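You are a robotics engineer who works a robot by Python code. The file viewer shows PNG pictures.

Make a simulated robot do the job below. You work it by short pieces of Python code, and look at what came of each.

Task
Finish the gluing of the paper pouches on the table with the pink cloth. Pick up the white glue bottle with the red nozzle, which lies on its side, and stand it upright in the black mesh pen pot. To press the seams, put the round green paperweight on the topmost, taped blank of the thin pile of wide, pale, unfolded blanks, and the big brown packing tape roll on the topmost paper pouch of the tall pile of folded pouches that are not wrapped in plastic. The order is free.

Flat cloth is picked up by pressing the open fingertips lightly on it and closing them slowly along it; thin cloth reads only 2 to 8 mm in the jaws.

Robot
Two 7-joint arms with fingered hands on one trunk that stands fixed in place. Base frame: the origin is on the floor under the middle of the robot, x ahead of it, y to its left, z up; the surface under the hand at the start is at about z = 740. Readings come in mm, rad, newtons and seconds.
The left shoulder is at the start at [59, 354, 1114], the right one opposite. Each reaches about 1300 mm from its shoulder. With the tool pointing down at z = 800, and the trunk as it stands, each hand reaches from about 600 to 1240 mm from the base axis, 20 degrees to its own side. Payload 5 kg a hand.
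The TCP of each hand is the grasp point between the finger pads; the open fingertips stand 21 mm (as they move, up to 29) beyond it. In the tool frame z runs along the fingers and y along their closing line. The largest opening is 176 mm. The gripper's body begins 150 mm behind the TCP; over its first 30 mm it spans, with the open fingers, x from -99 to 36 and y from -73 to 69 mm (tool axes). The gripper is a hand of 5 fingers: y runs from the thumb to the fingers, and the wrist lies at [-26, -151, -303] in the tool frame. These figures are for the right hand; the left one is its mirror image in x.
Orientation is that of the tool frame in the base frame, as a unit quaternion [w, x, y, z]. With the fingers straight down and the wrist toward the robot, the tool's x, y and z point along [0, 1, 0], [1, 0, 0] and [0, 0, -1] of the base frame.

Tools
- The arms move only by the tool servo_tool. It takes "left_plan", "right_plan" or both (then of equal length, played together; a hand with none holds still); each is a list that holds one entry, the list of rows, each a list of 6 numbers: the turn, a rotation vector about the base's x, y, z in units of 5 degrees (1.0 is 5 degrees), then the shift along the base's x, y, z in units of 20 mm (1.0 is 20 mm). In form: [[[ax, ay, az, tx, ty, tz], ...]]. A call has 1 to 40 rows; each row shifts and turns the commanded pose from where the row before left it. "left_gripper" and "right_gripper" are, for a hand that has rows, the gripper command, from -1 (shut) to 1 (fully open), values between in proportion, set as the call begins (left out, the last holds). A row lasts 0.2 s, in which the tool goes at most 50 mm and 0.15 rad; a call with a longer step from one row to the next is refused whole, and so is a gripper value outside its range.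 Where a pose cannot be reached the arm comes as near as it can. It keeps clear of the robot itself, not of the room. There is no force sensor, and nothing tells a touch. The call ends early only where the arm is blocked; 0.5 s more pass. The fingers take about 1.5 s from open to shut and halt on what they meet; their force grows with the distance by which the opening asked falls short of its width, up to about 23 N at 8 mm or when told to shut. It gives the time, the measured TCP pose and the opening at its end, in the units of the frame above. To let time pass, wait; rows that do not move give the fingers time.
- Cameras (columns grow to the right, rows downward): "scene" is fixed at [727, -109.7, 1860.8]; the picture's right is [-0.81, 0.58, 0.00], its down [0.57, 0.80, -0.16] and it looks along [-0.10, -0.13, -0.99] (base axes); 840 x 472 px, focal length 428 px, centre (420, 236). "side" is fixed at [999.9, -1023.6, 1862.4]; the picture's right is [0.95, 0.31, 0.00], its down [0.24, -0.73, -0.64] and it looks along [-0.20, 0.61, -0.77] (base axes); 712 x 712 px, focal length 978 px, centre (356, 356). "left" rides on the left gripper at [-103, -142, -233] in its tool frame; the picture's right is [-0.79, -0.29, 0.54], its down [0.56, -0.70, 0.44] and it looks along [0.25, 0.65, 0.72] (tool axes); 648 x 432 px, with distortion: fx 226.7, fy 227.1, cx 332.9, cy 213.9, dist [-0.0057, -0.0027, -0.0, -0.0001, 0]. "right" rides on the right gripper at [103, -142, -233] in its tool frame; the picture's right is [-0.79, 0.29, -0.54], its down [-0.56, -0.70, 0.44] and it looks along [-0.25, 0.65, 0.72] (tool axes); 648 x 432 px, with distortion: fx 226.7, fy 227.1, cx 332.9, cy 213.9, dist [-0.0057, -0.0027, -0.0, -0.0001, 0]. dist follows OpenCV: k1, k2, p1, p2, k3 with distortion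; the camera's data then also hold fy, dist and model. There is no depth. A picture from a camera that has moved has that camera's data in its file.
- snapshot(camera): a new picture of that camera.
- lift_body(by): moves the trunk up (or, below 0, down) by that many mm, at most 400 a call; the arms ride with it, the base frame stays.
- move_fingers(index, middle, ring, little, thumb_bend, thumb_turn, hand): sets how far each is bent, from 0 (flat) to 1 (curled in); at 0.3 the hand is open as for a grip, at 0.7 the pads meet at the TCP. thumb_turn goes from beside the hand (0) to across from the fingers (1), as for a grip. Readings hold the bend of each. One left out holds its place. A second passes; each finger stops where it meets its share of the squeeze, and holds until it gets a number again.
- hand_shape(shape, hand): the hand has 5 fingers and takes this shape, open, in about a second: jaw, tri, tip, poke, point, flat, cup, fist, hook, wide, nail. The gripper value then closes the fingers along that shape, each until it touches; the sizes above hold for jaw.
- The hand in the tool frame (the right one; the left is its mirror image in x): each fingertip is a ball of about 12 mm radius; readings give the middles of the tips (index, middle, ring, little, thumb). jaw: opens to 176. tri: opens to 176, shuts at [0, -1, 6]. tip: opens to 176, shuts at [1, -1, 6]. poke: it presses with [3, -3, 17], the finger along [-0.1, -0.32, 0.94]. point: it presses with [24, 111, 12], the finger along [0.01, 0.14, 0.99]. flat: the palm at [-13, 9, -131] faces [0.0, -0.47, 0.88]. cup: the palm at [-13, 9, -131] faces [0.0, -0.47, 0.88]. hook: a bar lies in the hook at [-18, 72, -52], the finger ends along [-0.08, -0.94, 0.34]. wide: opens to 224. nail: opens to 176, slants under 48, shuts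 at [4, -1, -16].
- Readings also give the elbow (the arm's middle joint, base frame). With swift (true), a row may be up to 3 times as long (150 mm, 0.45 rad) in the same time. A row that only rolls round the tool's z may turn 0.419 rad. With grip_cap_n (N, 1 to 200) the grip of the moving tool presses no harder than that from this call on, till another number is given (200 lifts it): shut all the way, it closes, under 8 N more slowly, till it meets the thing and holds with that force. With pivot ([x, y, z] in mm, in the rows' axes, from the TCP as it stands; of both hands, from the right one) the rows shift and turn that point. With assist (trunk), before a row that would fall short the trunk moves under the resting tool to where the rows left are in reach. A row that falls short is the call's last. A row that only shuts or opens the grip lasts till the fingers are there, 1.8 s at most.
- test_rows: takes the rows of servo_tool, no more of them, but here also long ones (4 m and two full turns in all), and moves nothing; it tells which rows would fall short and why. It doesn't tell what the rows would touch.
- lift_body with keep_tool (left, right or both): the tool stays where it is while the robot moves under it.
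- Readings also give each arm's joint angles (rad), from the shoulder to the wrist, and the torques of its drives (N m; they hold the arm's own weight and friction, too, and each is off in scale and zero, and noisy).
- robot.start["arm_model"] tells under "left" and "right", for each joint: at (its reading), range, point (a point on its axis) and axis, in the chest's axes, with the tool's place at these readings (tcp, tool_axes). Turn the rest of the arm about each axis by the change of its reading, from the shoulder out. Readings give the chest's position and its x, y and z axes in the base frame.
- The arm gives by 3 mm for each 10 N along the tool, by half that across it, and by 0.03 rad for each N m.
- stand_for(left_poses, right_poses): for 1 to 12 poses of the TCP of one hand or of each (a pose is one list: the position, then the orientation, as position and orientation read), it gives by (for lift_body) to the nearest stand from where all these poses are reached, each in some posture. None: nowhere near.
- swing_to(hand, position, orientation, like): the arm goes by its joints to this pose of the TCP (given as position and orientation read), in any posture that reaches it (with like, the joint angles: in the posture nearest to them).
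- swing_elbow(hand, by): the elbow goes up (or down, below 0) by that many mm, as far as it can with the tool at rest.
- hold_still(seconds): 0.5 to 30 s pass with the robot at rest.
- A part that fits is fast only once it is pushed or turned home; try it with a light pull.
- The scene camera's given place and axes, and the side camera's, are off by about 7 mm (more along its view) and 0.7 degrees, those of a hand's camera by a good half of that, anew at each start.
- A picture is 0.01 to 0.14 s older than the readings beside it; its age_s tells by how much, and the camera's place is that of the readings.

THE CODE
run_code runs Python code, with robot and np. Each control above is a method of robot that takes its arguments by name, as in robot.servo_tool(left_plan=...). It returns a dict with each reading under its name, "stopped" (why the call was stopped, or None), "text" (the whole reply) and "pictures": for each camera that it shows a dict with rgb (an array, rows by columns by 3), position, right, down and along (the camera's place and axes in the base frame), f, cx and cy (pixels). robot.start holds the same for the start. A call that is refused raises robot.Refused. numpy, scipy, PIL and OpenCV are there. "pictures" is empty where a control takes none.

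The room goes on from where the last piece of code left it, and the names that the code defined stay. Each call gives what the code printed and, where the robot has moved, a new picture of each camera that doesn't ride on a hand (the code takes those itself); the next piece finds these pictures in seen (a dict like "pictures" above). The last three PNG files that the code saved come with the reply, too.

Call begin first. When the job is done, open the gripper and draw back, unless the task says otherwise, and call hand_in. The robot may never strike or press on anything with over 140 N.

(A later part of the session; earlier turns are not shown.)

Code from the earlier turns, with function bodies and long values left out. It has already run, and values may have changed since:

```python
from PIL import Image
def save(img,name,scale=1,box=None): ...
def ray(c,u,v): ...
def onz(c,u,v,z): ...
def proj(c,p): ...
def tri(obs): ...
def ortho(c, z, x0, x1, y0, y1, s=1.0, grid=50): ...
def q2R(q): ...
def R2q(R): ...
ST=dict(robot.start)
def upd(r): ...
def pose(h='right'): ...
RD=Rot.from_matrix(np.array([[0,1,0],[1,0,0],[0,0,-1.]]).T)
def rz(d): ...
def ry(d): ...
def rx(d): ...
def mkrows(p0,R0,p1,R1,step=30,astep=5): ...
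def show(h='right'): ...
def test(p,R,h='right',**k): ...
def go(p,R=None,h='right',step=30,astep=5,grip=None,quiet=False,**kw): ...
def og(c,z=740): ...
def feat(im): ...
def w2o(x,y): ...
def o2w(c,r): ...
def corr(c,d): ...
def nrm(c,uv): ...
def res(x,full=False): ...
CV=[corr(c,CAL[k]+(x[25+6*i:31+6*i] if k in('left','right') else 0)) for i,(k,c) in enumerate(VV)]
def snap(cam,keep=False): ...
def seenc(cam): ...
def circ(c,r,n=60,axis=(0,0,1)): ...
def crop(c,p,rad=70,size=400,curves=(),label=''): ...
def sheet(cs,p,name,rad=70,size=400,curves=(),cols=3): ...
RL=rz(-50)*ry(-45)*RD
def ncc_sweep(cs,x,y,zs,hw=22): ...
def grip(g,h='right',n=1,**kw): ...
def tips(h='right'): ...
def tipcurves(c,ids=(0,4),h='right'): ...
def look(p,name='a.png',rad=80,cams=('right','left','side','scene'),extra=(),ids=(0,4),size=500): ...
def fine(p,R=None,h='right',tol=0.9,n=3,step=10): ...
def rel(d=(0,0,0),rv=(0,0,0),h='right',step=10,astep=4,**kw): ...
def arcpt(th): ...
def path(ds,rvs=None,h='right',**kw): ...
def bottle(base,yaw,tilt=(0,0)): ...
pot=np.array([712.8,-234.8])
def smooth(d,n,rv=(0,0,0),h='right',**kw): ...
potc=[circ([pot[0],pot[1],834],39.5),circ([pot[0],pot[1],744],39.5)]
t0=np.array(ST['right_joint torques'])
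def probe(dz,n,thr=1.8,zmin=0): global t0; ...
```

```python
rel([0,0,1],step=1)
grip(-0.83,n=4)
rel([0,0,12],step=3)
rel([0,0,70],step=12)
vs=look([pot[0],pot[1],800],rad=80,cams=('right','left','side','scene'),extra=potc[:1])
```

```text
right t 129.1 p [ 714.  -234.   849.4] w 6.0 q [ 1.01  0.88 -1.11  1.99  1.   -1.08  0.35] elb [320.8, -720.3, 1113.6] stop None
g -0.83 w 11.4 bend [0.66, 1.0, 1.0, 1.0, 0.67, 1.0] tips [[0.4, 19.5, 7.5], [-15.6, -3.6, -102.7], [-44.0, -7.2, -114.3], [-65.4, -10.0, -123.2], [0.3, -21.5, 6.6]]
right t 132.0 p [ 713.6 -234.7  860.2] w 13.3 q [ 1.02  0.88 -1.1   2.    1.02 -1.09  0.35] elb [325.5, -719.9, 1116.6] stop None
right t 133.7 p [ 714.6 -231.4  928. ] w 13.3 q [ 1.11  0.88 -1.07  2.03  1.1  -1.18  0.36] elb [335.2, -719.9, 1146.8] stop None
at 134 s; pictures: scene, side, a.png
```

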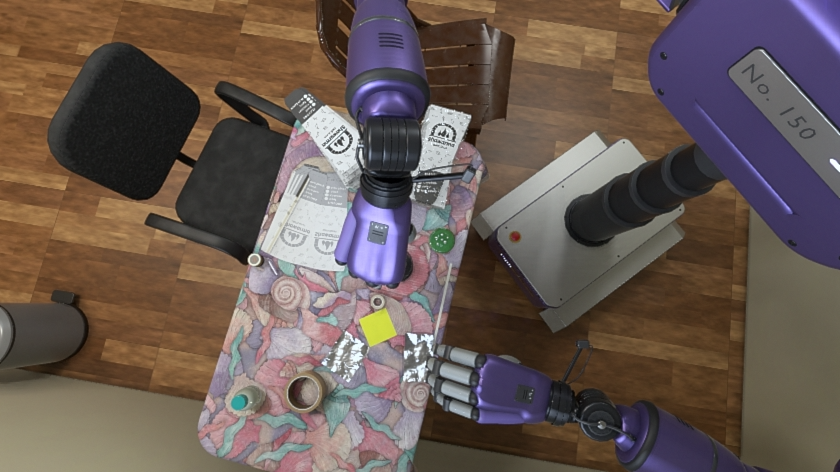

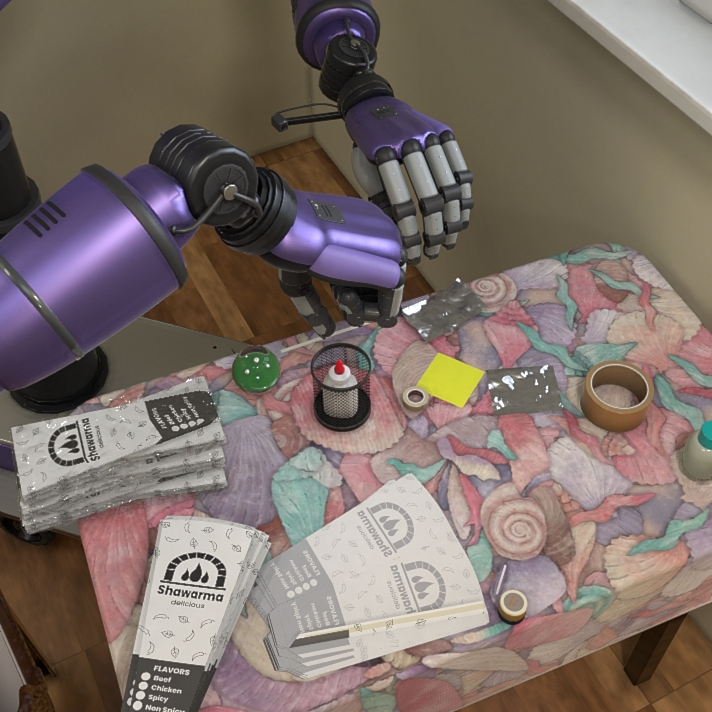

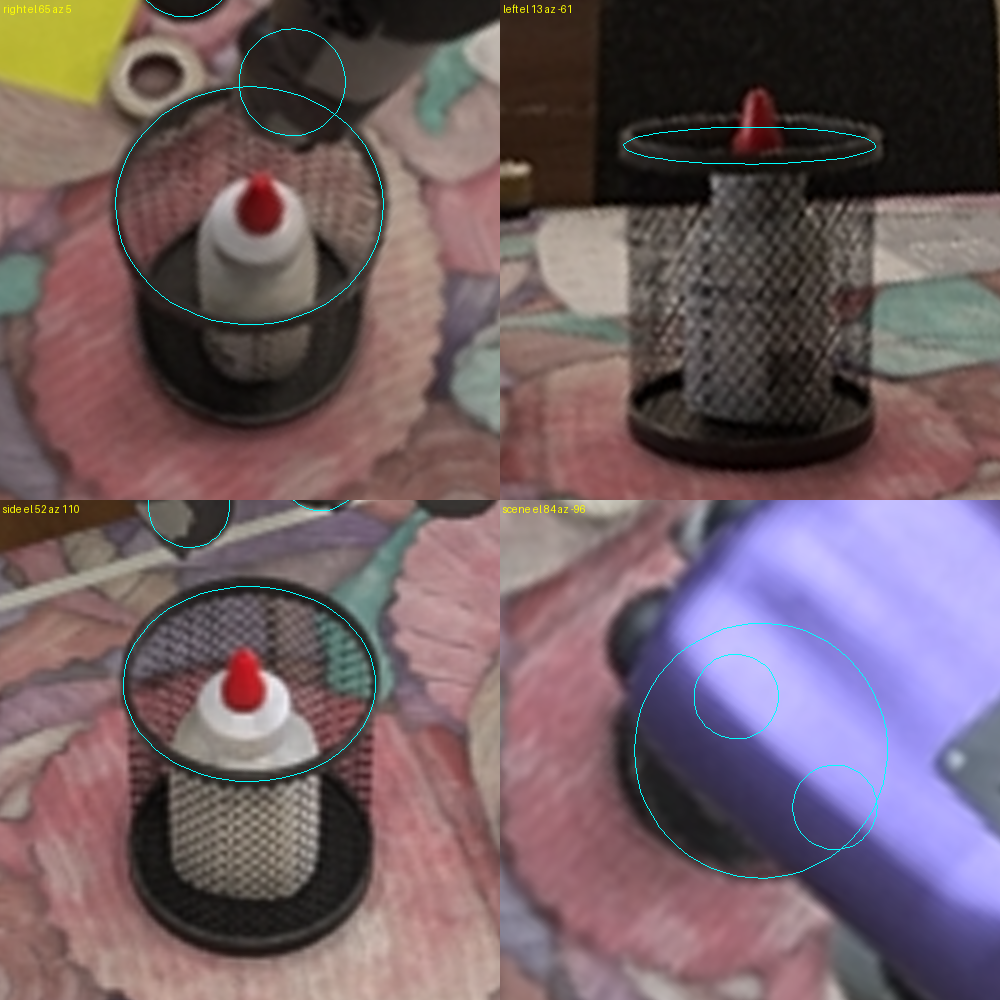

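```python
for x,y in[(500,-370),(420,-430)]:
    print(x,y,ncc_sweep([CV[2],CV[9],CV[10],CV[0]],x,y,np.arange(770,850,1.)))
ball=np.array([578.9,-222.3,764.5])
Rb=rz(100)*RD
test([ball[0],ball[1],940],Rb);test([ball[0],ball[1],767],Rb)
go([ball[0],ball[1],950],Rb,astep=5)
upd(robot.hand_shape(shape='tri',hand='right'))
grip(0.08,grip_cap_n=200)
go([ball[0],ball[1],850],Rb,step=20)
def sph(c,p,r): return circ(p,r,axis=np.array(p)-c['position'])
vs=look(ball+[0,0,50],rad=130,ids=(0,1,4));print(tips().round(1))
```

```text
500 -370 (np.float64(811.0), np.float64(0.95))
420 -430 (np.float64(810.0), np.float64(0.63))
every row is in reach
right fingertips at the last pose, as now bent (base frame): [[574.0, -205.0, 934.0], [594.0, -228.0, 1024.0], [624.0, -229.0, 1038.0], [643.0, -228.0, 1049.0], [582.0, -246.0, 936.0]]
every row is in reach
right fingertips at the last pose, as now bent (base frame): [[574.0, -205.0, 761.0], [594.0, -228.0, 851.0], [624.0, -229.0, 865.0], [643.0, -228.0, 876.0], [582.0, -246.0, 763.0]]
right t 137.2 p [ 579.2 -225.   952.8] w 13.3 q [ 1.12  0.9  -1.02  2.    1.78 -1.34 -0.76] elb [337.3, -725.5, 1154.5] stop None
  err [ 0.3 -2.7  2.8] [ 0.26 -0.32  0.1 ]
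g 0.08 w 95.4 bend [0.48, 0.48, 0.95, 0.96, 0.48, 1.0] tips [[15.3, 59.8, 7.9], [-14.8, 60.7, 6.6], [-42.5, -13.4, -96.0], [-63.4, -13.5, -107.6], [-0.2, -60.7, 5.4]]
right t 141.6 p [ 578.  -222.2  848.3] w 95.1 q [ 1.01  0.89 -1.09  1.95  1.68 -1.24 -0.84] elb [318.4, -720.3, 1117.1] stop None
  err [-0.9  0.1 -1.7] [-0.02  0.23 -0.24]
[[ 552.7 -165.7  840.9]
 [ 582.2 -159.7  842.2]
 [ 622.1 -228.   944.8]
 [ 642.7 -224.6  956.4]
 [ 588.4 -281.8  843.4]]
at 142 s; pictures: scene, side, a.png
```

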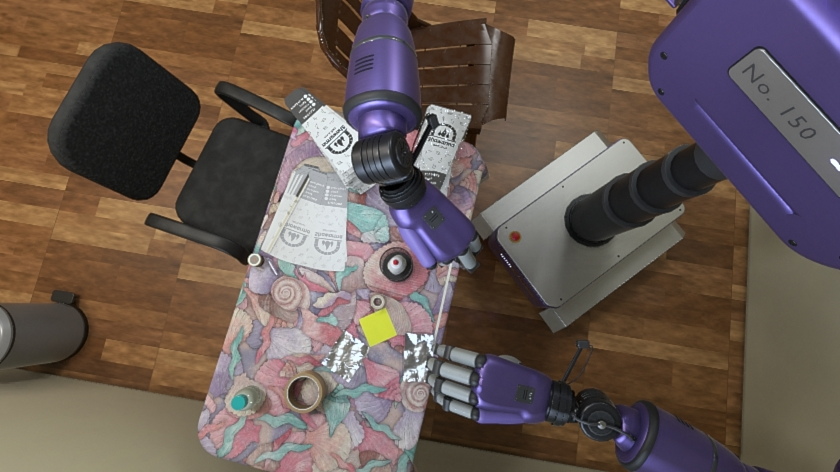

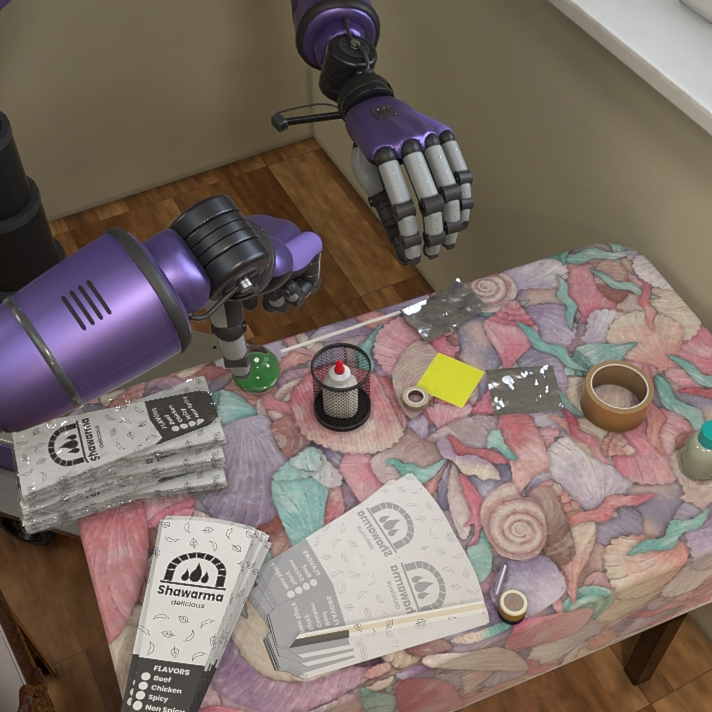

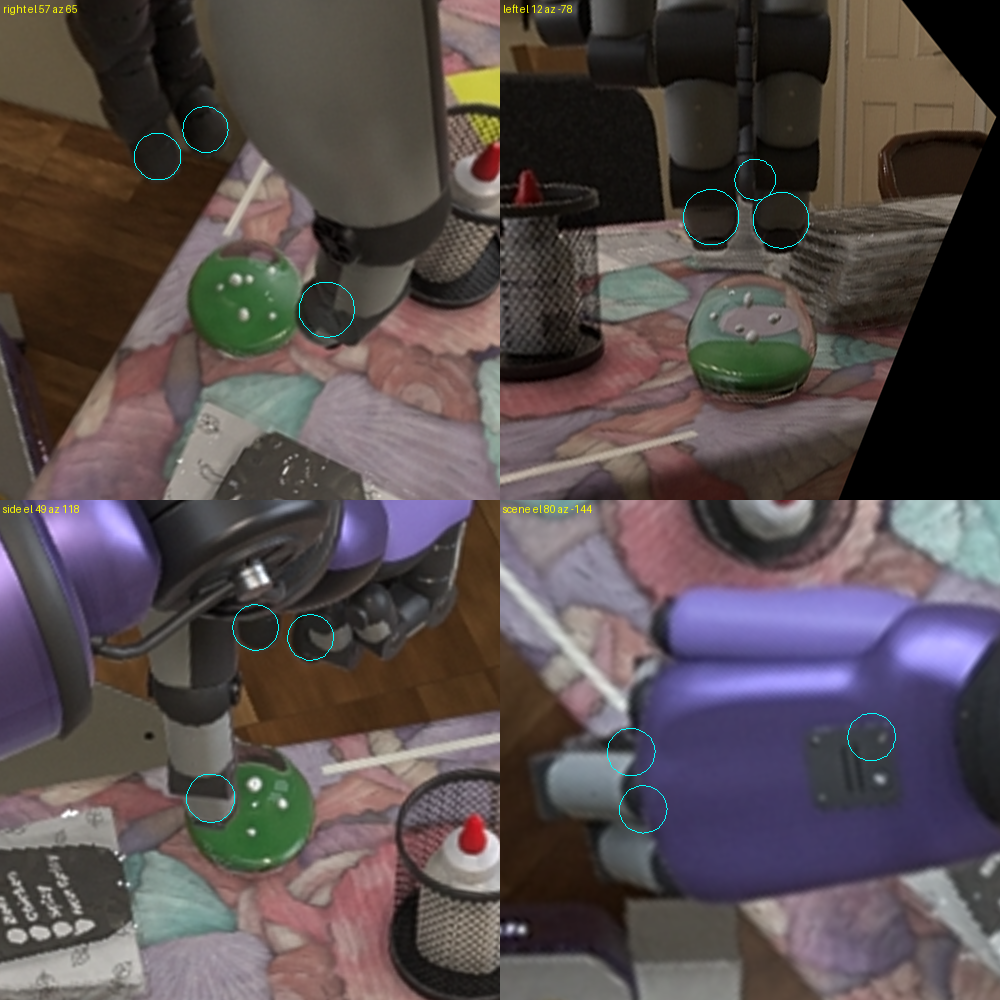

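```python
p=pose()[0]
rel([0.6,0,790-p[2]],step=10)
vs=look(ball+[40,0,40],rad=130,ids=(0,1,4));print(tips().round(1),ST['right_joint torques'])
```

```text
right t 143.7 p [ 578.9 -222.3  789.8] w 95.1 q [ 0.95  0.87 -1.13  1.91  1.64 -1.18 -0.9 ] elb [313.6, -717.9, 1097.5] stop None
[[ 553.5 -166.3  781.9]
 [ 583.  -160.3  783.2]
 [ 622.7 -228.6  885.9]
 [ 643.3 -225.2  897.5]
 [ 589.2 -282.4  784.4]] [53.42, 13.37, 32.44, 13.66, 3.65, 3.14, 0.45]
at 144 s; pictures: scene, side, a.png
```

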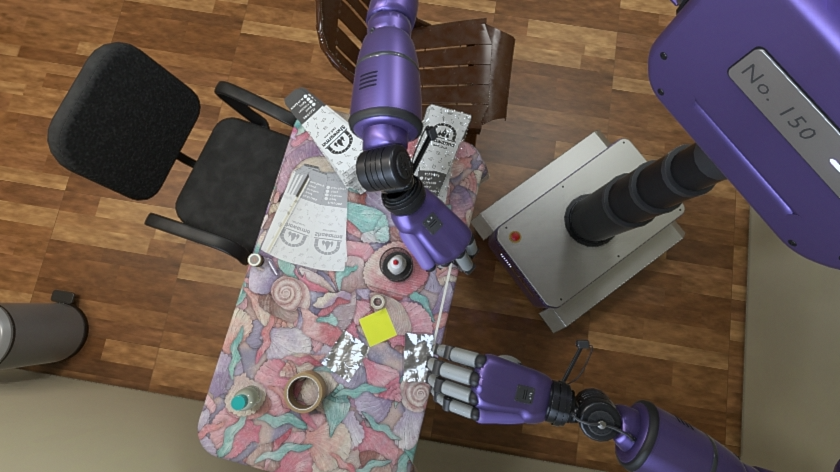

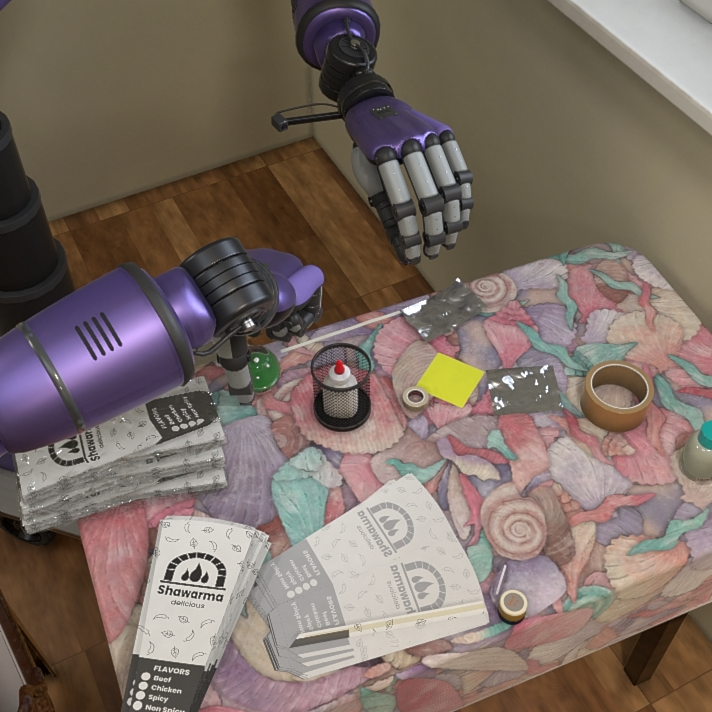

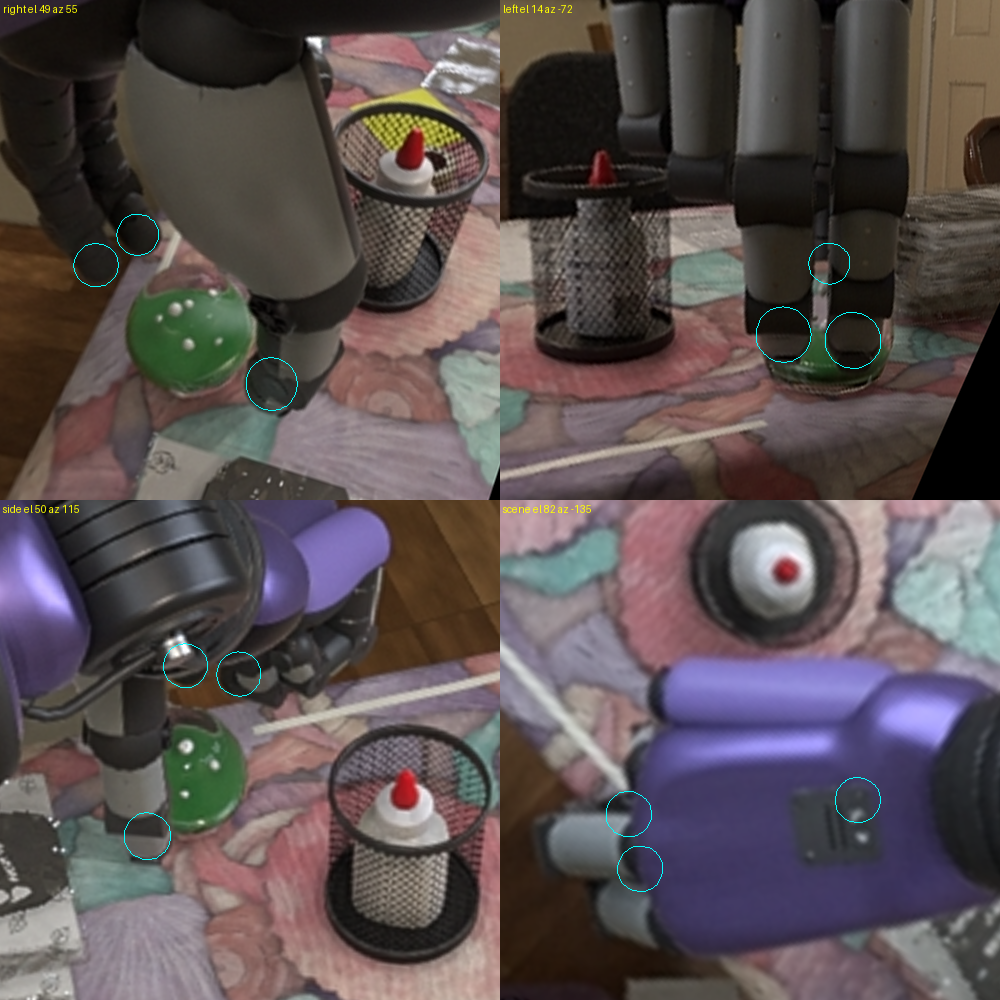

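```python
rel([0,-0.5,-22.5],step=4);print(ST['right_joint torques'])
grip(-0.12,n=2)
grip(-1,grip_cap_n=18)
upd(robot.hold_still(seconds=0.8));print(ST['right_width'],ST['right_fingertips'],ST['right_joint torques'])
zb0=pose()[0][2];c0=snap('right');l0=snap('left');pa=pose()[0]
rel([0,0,12],step=3)
upd(robot.hold_still(seconds=2));print(ST['right_width'],ST['right_fingertips'],ST['right_joint torques'])
c1=snap('right');l1=snap('left');pb=pose()[0]
S=Image.new('RGB',(1100,1100))
for i,(c,p) in enumerate([(c0,pa),(c1,pb),(l0,pa),(l1,pa)]):
    S.paste(crop(c,p,75,550)[0],((i%2)*550,(i//2)*550))
S.save('a.png');print(pa,pb)
```

```text
right t 145.8 p [ 579.2 -222.5  767.3] w 95.1 q [ 0.92  0.87 -1.13  1.89  1.62 -1.16 -0.92] elb [308.5, -711.8, 1088.7] stop None
[54.14, 13.19, 32.41, 14.45, 3.83, 3.25, 0.38]
g -0.12 w 77.9 bend [0.52, 0.52, 0.95, 0.96, 0.52, 1.0] tips [[14.8, 51.4, 7.6], [-14.7, 51.6, 5.7], [-43.9, -11.7, -96.5], [-63.4, -13.5, -107.6], [0.0, -52.2, 4.4]]
g -1 w 61.7 bend [0.56, 0.57, 0.96, 0.98, 0.55, 1.0] tips [[14.7, 41.8, 7.0], [-15.4, 41.4, 6.8], [-43.1, -12.1, -100.2], [-64.3, -13.7, -112.2], [-0.3, -46.2, 4.8]]
60.8 [[15.0, 41.1, 7.6], [-14.9, 40.9, 6.5], [-43.3, -11.3, -113.0], [-64.6, -11.8, -122.3], [-0.3, -46.2, 4.8]] [54.15, 13.37, 33.45, 15.09, 4.24, 3.22, 0.37]
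right t 150.4 p [ 578.9 -221.2  778.9] w 60.7 q [ 0.93  0.87 -1.13  1.9   1.62 -1.17 -0.91] elb [311.9, -714.4, 1091.1] stop None
60.7 [[15.0, 41.1, 7.6], [-14.9, 40.9, 6.5], [-43.6, -6.8, -113.5], [-65.0, -10.1, -122.4], [-0.3, -46.2, 4.8]] [54.91, 13.5, 34.34, 14.84, 4.35, 3.47, 0.46]
[ 579.5 -222.1  766.8] [ 579.3 -221.5  779. ]
at 152 s; pictures: scene, side, a.png
```

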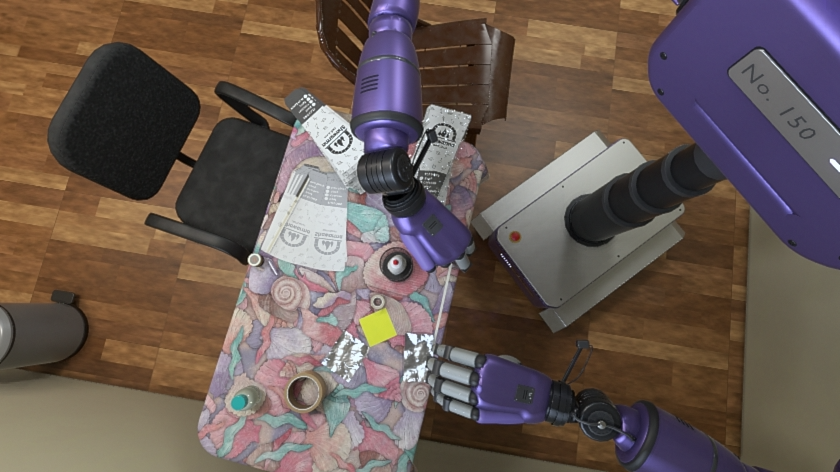

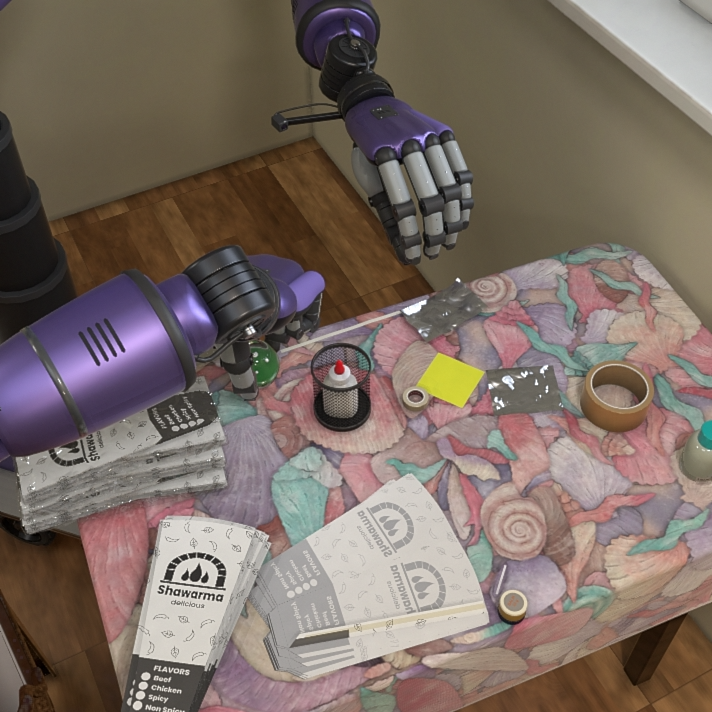

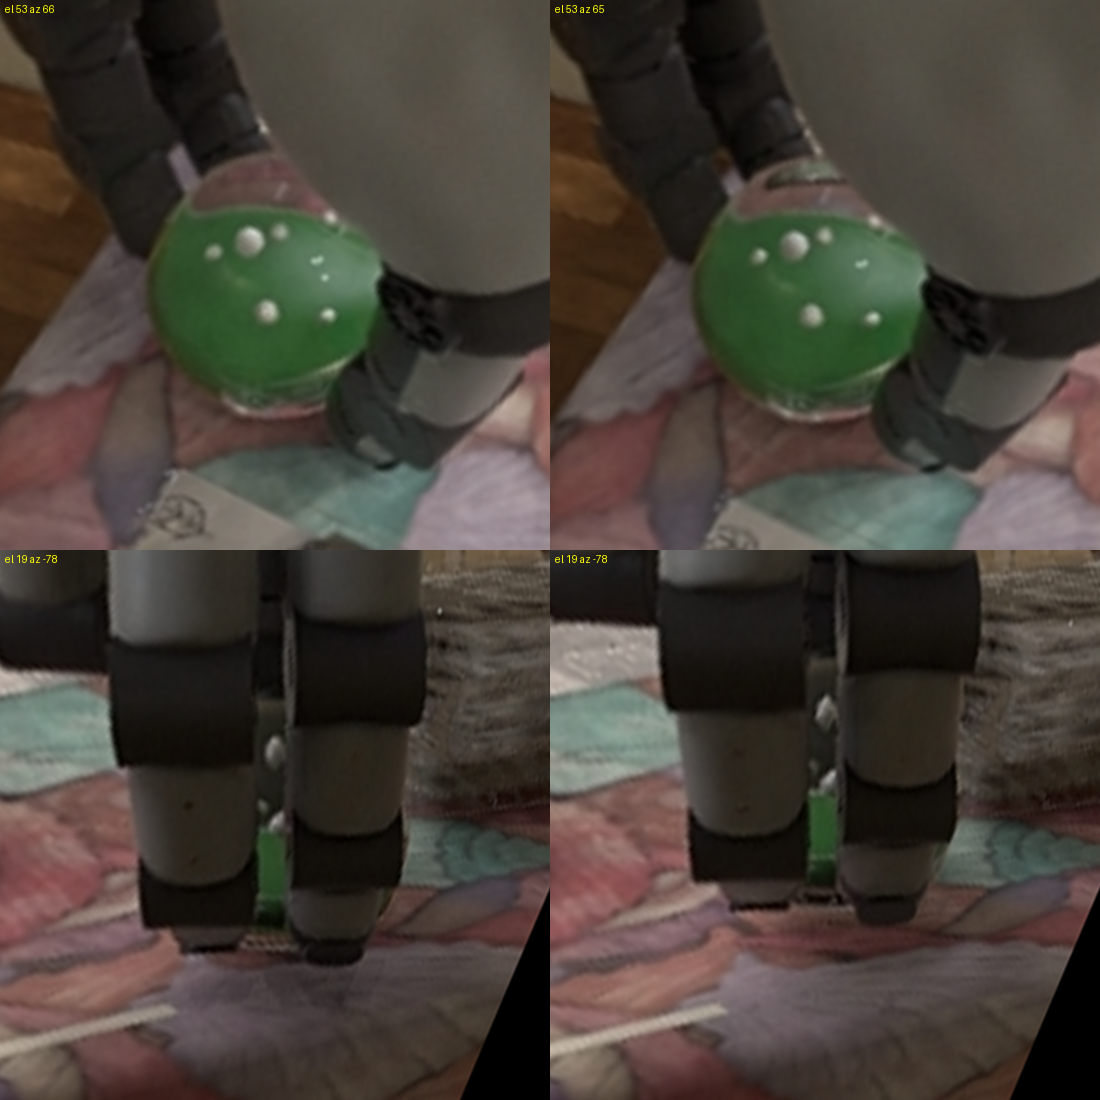

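```python
tb=np.array([835,-462.])
Rb2=rz(50)*RD
test([tb[0],tb[1],900],Rb2)
smooth([0,0,125],12)
p=pose()[0];print(ST['right_width'])
smooth([tb[0]-p[0],tb[1]-p[1],0],28,rv=[0,0,-50])
smooth([0,0,-110],12)
p=pose()[0]
vs=look([tb[0],tb[1],760],rad=150,ids=(0,1,4),extra=[circ([tb[0],tb[1],742],25)]);print(ST['right_width'],ST['right_joint torques'])
```

```text
every row is in reach
right fingertips at the last pose, as now bent (base frame): [[850.0, -422.0, 893.0], [873.0, -441.0, 894.0], [865.0, -497.0, 1014.0], [879.0, -512.0, 1023.0], [806.0, -498.0, 895.0]]
right t 154.9 p [ 577.8 -222.8  905.9] w 59.1 q [ 1.08  0.9  -1.07  1.99  1.73 -1.28 -0.78] elb [327.8, -723.1, 1140.1] stop None
59.1
right t 160.9 p [ 836.8 -461.2  903.7] w 59.1 q [ 1.12  0.98 -1.    1.5   1.58 -1.1  -0.5 ] elb [311.8, -748.7, 1169.8] stop None
right t 163.7 p [ 836.5 -462.   794.3] w 59.3 q [ 1.    0.94 -1.02  1.43  1.56 -0.98 -0.59] elb [303.9, -739.3, 1127.4] stop None
59.3 [68.8, 23.59, 38.76, 12.45, 3.04, 4.86, 0.47]
at 164 s; pictures: scene, side, a.png
```

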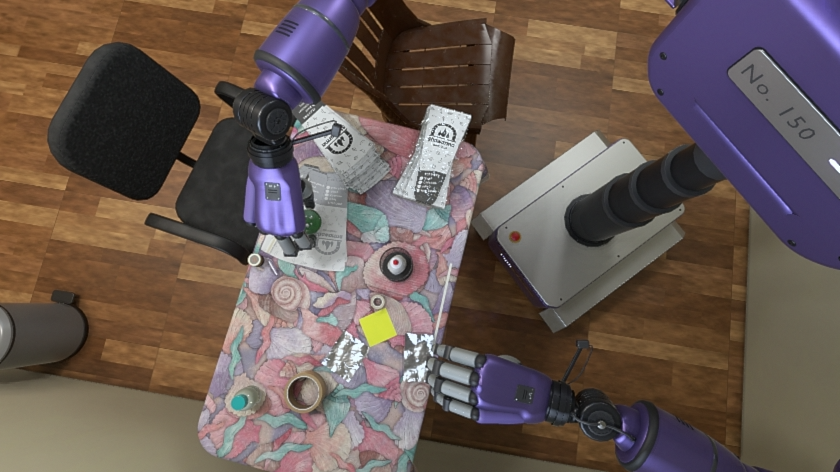

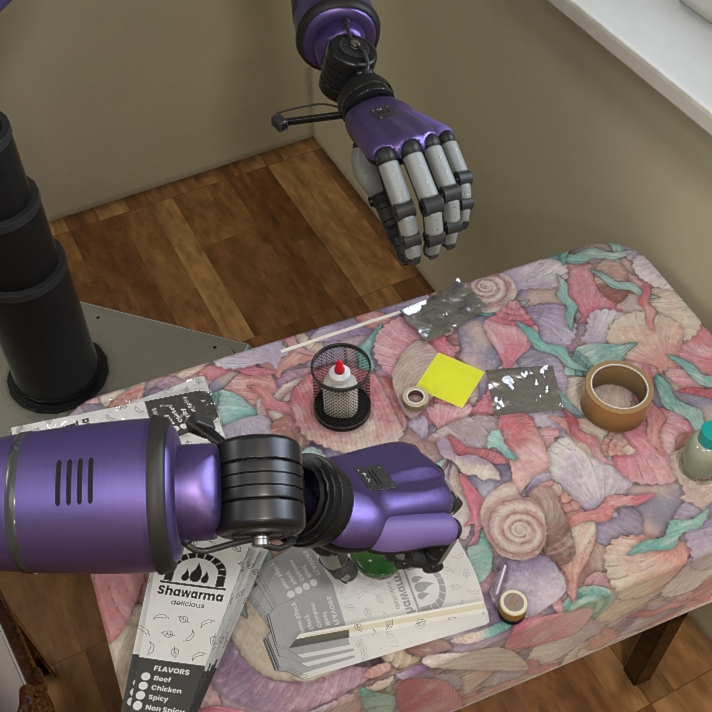

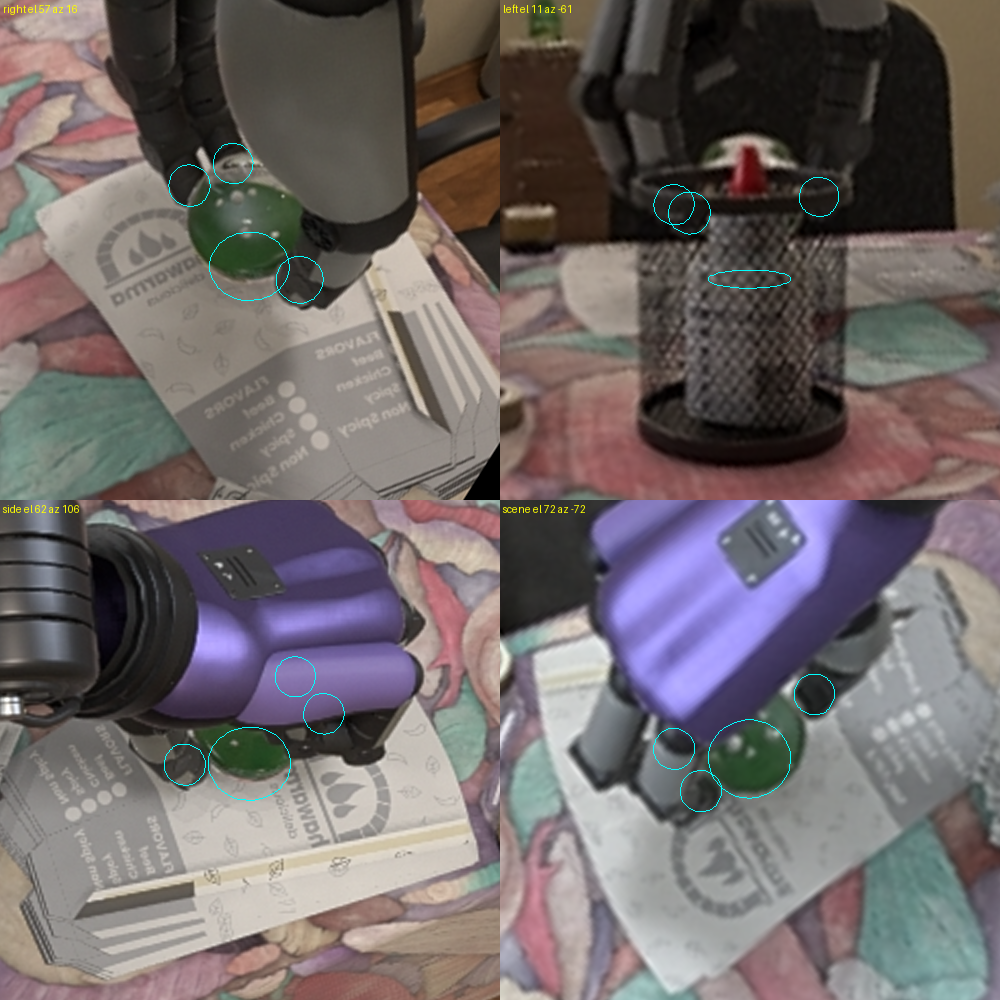

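```python
rel([0,0,-20],step=4);upd(robot.hold_still(seconds=0.5))
t0=np.array(ST['right_joint torques']);print(t0)
probe(-1.5,6,thr=3.0,zmin=765)
```

```text
right t 165.6 p [ 836.8 -459.9  773.4] w 59.3 q [ 0.98  0.93 -1.02  1.41  1.55 -0.96 -0.61] elb [304.0, -732.2, 1115.8] stop None
[70.04 24.08 38.4  12.89  2.88  4.74  0.52]
right t 166.8 p [ 836.1 -461.2  771.9] w 59.3 q [ 0.98  0.93 -1.02  1.41  1.56 -0.96 -0.61] elb [304.9, -730.2, 1121.6] stop None
   dT [-0.35 -0.02  0.1  -0.69  0.09 -0.04 -0.08] [15.0, 41.1, 7.6] [0.9, -46.5, 5.2]
right t 168.1 p [ 835.4 -460.8  771. ] w 59.3 q [ 0.98  0.93 -1.02  1.41  1.56 -0.96 -0.61] elb [305.1, -730.9, 1122.4] stop None
   dT [-0.65 -0.79 -0.31 -0.12  0.07 -0.05 -0.06] [15.0, 41.1, 7.6] [0.9, -46.5, 5.2]
right t 169.2 p [ 836.5 -460.5  769.6] w 59.2 q [ 0.98  0.92 -1.02  1.4   1.55 -0.96 -0.61] elb [303.4, -732.7, 1114.9] stop None
   dT [-1.57  0.14  0.23 -0.43  0.11  0.05 -0.2 ] [15.0, 41.1, 7.6] [0.9, -46.5, 5.2]
right t 170.5 p [ 837.1 -460.8  768.4] w 59.2 q [ 0.98  0.92 -1.02  1.4   1.55 -0.95 -0.61] elb [305.1, -735.0, 1118.4] stop None
   dT [-0.24 -0.25 -0.53  0.03 -0.07 -0.23 -0.09] [15.0, 41.1, 7.6] [0.0, -44.6, 5.4]
right t 171.5 p [ 837.5 -460.   766. ] w 59.2 q [ 0.98  0.92 -1.02  1.4   1.55 -0.95 -0.61] elb [305.1, -735.0, 1118.4] stop None
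   dT [-2.7   0.62 -1.07 -0.74 -0.12 -0.25 -0.15] [15.0, 41.1, 7.6] [0.0, -44.6, 5.4]
right t 172.5 p [ 837.3 -460.1  765.6] w 59.3 q [ 0.98  0.92 -1.02  1.4   1.55 -0.95 -0.61] elb [308.6, -733.3, 1115.2] stop None
   dT [-5.68 -0.69 -3.93 -1.4  -0.49 -0.98 -0.15] [15.0, 41.1, 7.6] [0.0, -44.6, 5.4]
at 173 s; pictures: scene, side
```

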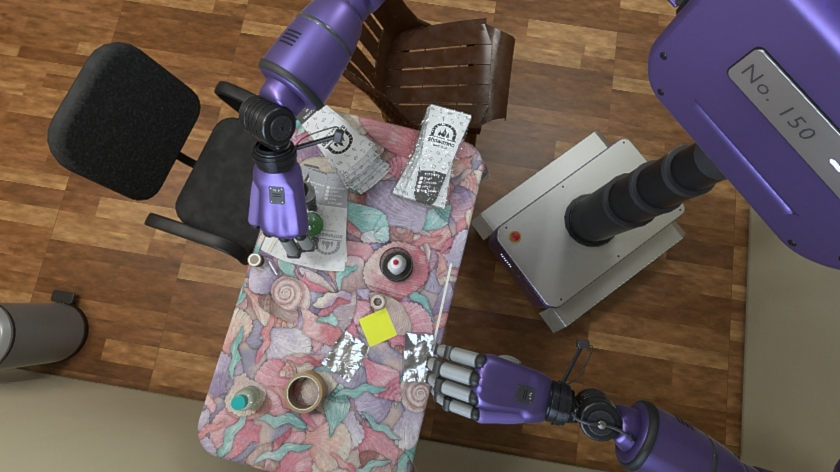

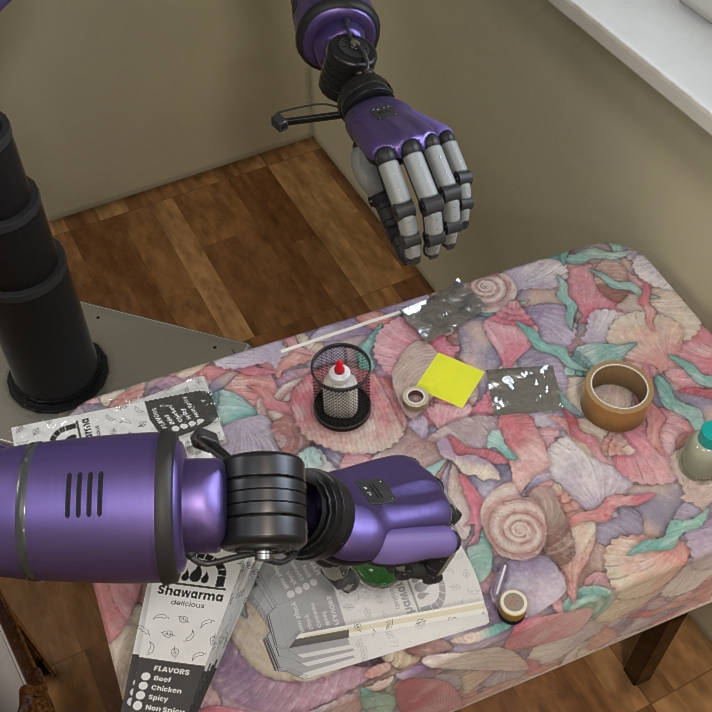

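```python
rel([0,0,1.8],step=1)
grip(-0.24,n=3);grip(-0.1,n=2);grip(0.1,n=2)
rel([0,0,50],step=8);rel([0,0,90],step=22)
vs=look([tb[0],tb[1],760],rad=150,ids=(0,1,4))
```

```text
right t 173.7 p [ 836.3 -461.4  767. ] w 59.3 q [ 0.98  0.92 -1.02  1.4   1.55 -0.95 -0.61] elb [303.5, -730.1, 1116.0] stop None
g -0.24 w 66.1 bend [0.55, 0.55, 0.97, 0.98, 0.55, 1.0] tips [[15.3, 45.3, 6.9], [-15.3, 45.4, 7.0], [-42.3, -12.7, -102.3], [-63.7, -13.1, -111.3], [-0.2, -48.3, 4.5]]
g -0.1 w 77.7 bend [0.52, 0.52, 0.95, 0.96, 0.52, 1.0] tips [[14.9, 51.8, 7.5], [-14.6, 51.0, 7.2], [-43.3, -12.2, -97.4], [-63.6, -14.1, -108.4], [0.1, -54.3, 5.1]]
g 0.1 w 93.7 bend [0.48, 0.48, 0.95, 0.96, 0.49, 1.0] tips [[15.5, 59.8, 7.6], [-15.2, 59.7, 6.9], [-43.3, -12.2, -97.4], [-63.6, -14.1, -108.4], [0.3, -61.5, 4.2]]
right t 179.3 p [ 836.6 -461.2  817.5] w 94.0 q [ 1.03  0.95 -1.02  1.44  1.56 -1.   -0.57] elb [307.1, -740.3, 1135.5] stop None
right t 180.6 p [ 835.7 -458.8  905.6] w 94.0 q [ 1.12  0.97 -1.    1.5   1.57 -1.1  -0.5 ] elb [307.7, -751.8, 1171.8] stop None
at 181 s; pictures: scene, side, a.png
```

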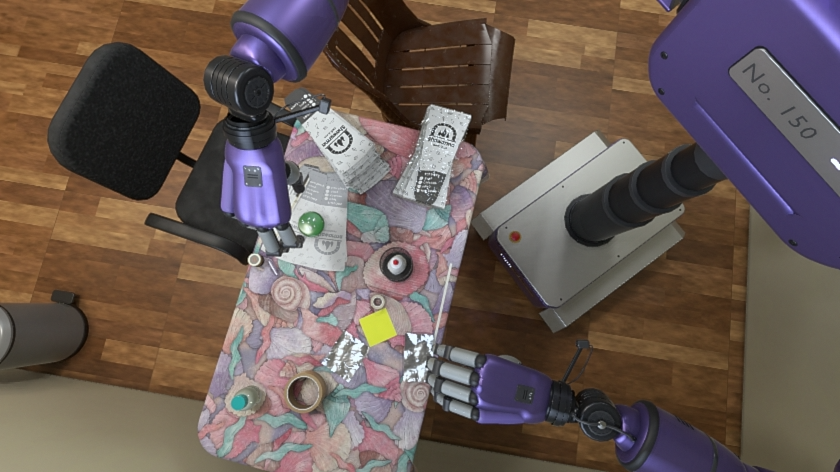

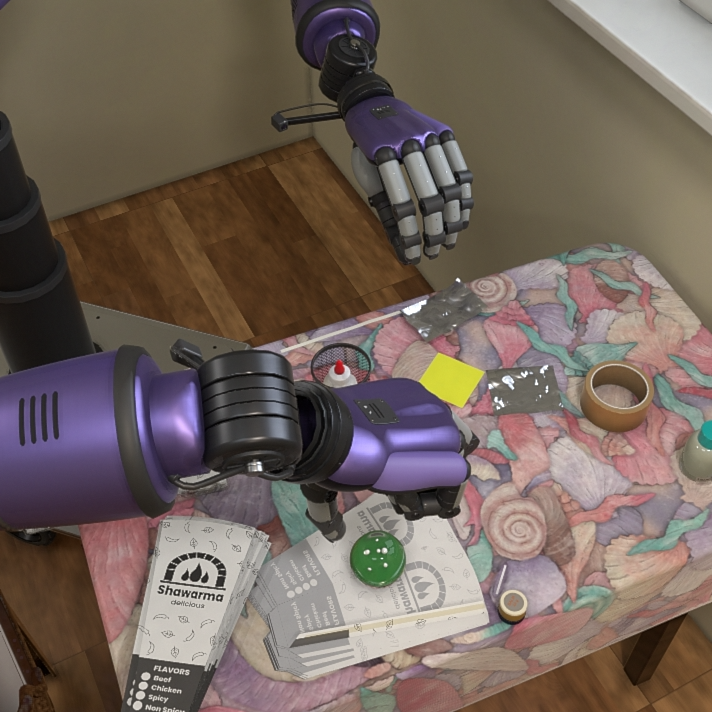

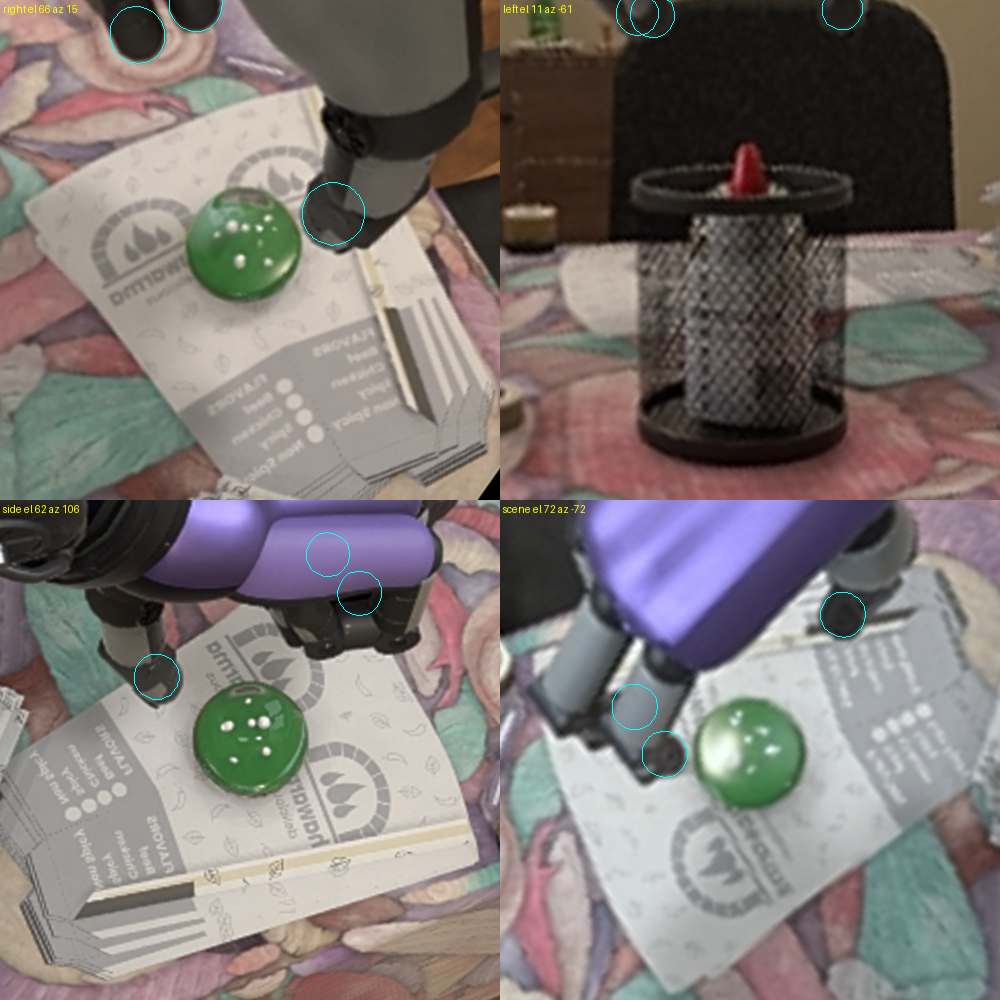

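```python
go([640,150,880],RL,'left')
roll=np.array([1077.0,-114.0]);Rr=rz(22)*RD
go([900,-350,930],Rr)
upd(robot.lift_body(by=-100,keep_tool='both'));show('right');show('left');print(ST['chest position'])
test([roll[0],roll[1],900],Rr);test([roll[0],roll[1],772],Rr);test([650,-565,865],Rr);
```

```text
left t 182.8 p [639.2 150.3 880.2] w 34.6 q [ 0.47  1.07 -0.98  2.18 -0.46 -0.13  1.37] elb [159.7, 776.2, 1061.0] stop None
  err [-0.8  0.3  0.2] [-0.2  -0.17  0.44]
right t 184.5 p [ 901.3 -351.9  932.5] w 93.9 q [ 1.23  0.8  -1.09  1.58  1.09 -1.13  0.33] elb [380.3, -693.7, 1173.5] stop None
  err [ 1.3 -1.9  2.5] [-0.09  0.06 -0.24]
right t 186.7 p [ 900.7 -350.1  933.6] w 93.9 q [ 1.38  0.82 -1.05  1.62  1.16 -1.26  0.34] elb [397.0, -695.5, 1114.7] stop None
left t 186.7 p [640.1 149.6 881.3] w 34.6 q [ 0.86  1.2  -1.2   2.33 -0.29 -0.24  1.4 ] elb [202.8, 806.8, 1052.3] stop None
[41.8, -0.8, 1197.5]
every row is in reach
right fingertips at the last pose, as now bent (base frame): [[1126.0, -79.0, 891.0], [1137.0, -106.0, 891.0], [1080.0, -160.0, 995.0], [1087.0, -180.0, 1006.0], [1019.0, -138.0, 893.0]]
every row is in reach
right fingertips at the last pose, as now bent (base frame): [[1126.0, -78.0, 763.0], [1138.0, -106.0, 763.0], [1081.0, -160.0, 867.0], [1088.0, -179.0, 878.0], [1019.0, -138.0, 765.0]]
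every row is in reach
right fingertips at the last pose, as now bent (base frame): [[699.0, -529.0, 857.0], [711.0, -557.0, 857.0], [654.0, -611.0, 961.0], [661.0, -631.0, 971.0], [592.0, -589.0, 859.0]]
at 187 s; pictures: scene, side
```

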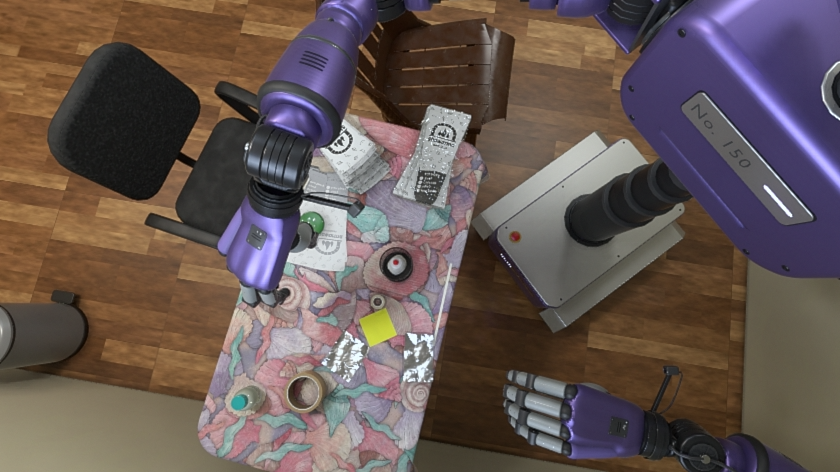

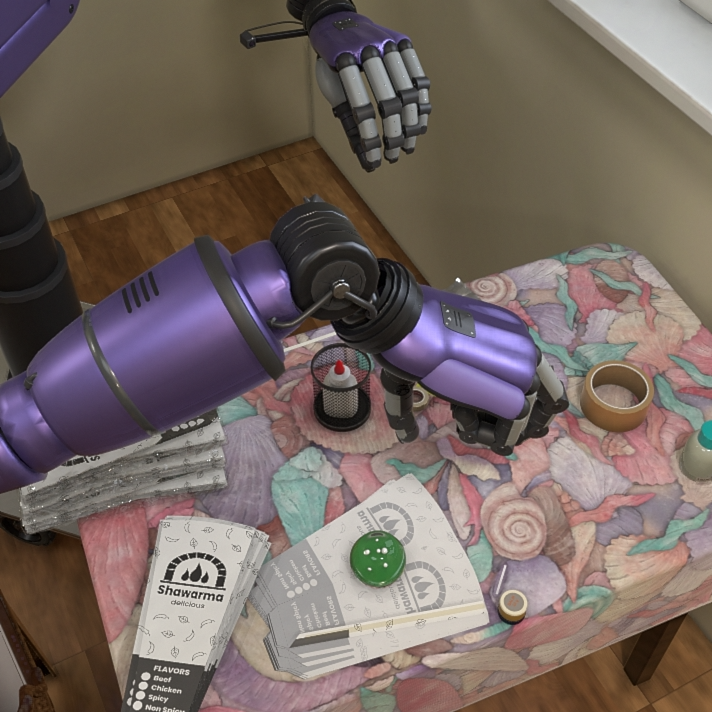

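```python
grip(0.38,grip_cap_n=200)
go([roll[0],roll[1],900],Rr,step=25)
go([roll[0],roll[1],825],Rr,step=15)
vs=look([roll[0]+30,roll[1]-20,800],rad=140,ids=(0,1,4),extra=[circ([roll[0],roll[1],784.4],46.5)]);print(tips().round(1))
```

```text
g 0.38 w 120.5 bend [0.42, 0.42, 0.95, 0.96, 0.43, 0.99] tips [[14.7, 72.5, 6.9], [-15.2, 72.4, 6.9], [-43.3, -12.2, -97.4], [-63.6, -14.1, -108.4], [-1.0, -74.9, 4.1]]
right t 190.3 p [1079.2 -115.   897.9] w 120.8 q [ 1.52  0.19 -1.12  0.84  1.04 -1.15  0.21] elb [537.0, -415.9, 1136.1] stop None
  err [ 2.2 -1.  -2.1] [-0.31  0.76  0.17]
right t 191.9 p [1077.2 -113.9  826.3] w 120.8 q [ 1.43  0.21 -1.15  0.88  1.01 -1.05  0.24] elb [528.4, -426.3, 1097.2] stop None
  err [0.2 0.1 1.3] [ 0.66 -0.45  0.17]
[[1138.9  -71.4  820.2]
 [1150.1  -99.1  820. ]
 [1081.5 -158.   923.2]
 [1087.3 -177.6  934.1]
 [1008.4 -141.6  821.3]]
at 192 s; pictures: scene, side, a.png
```

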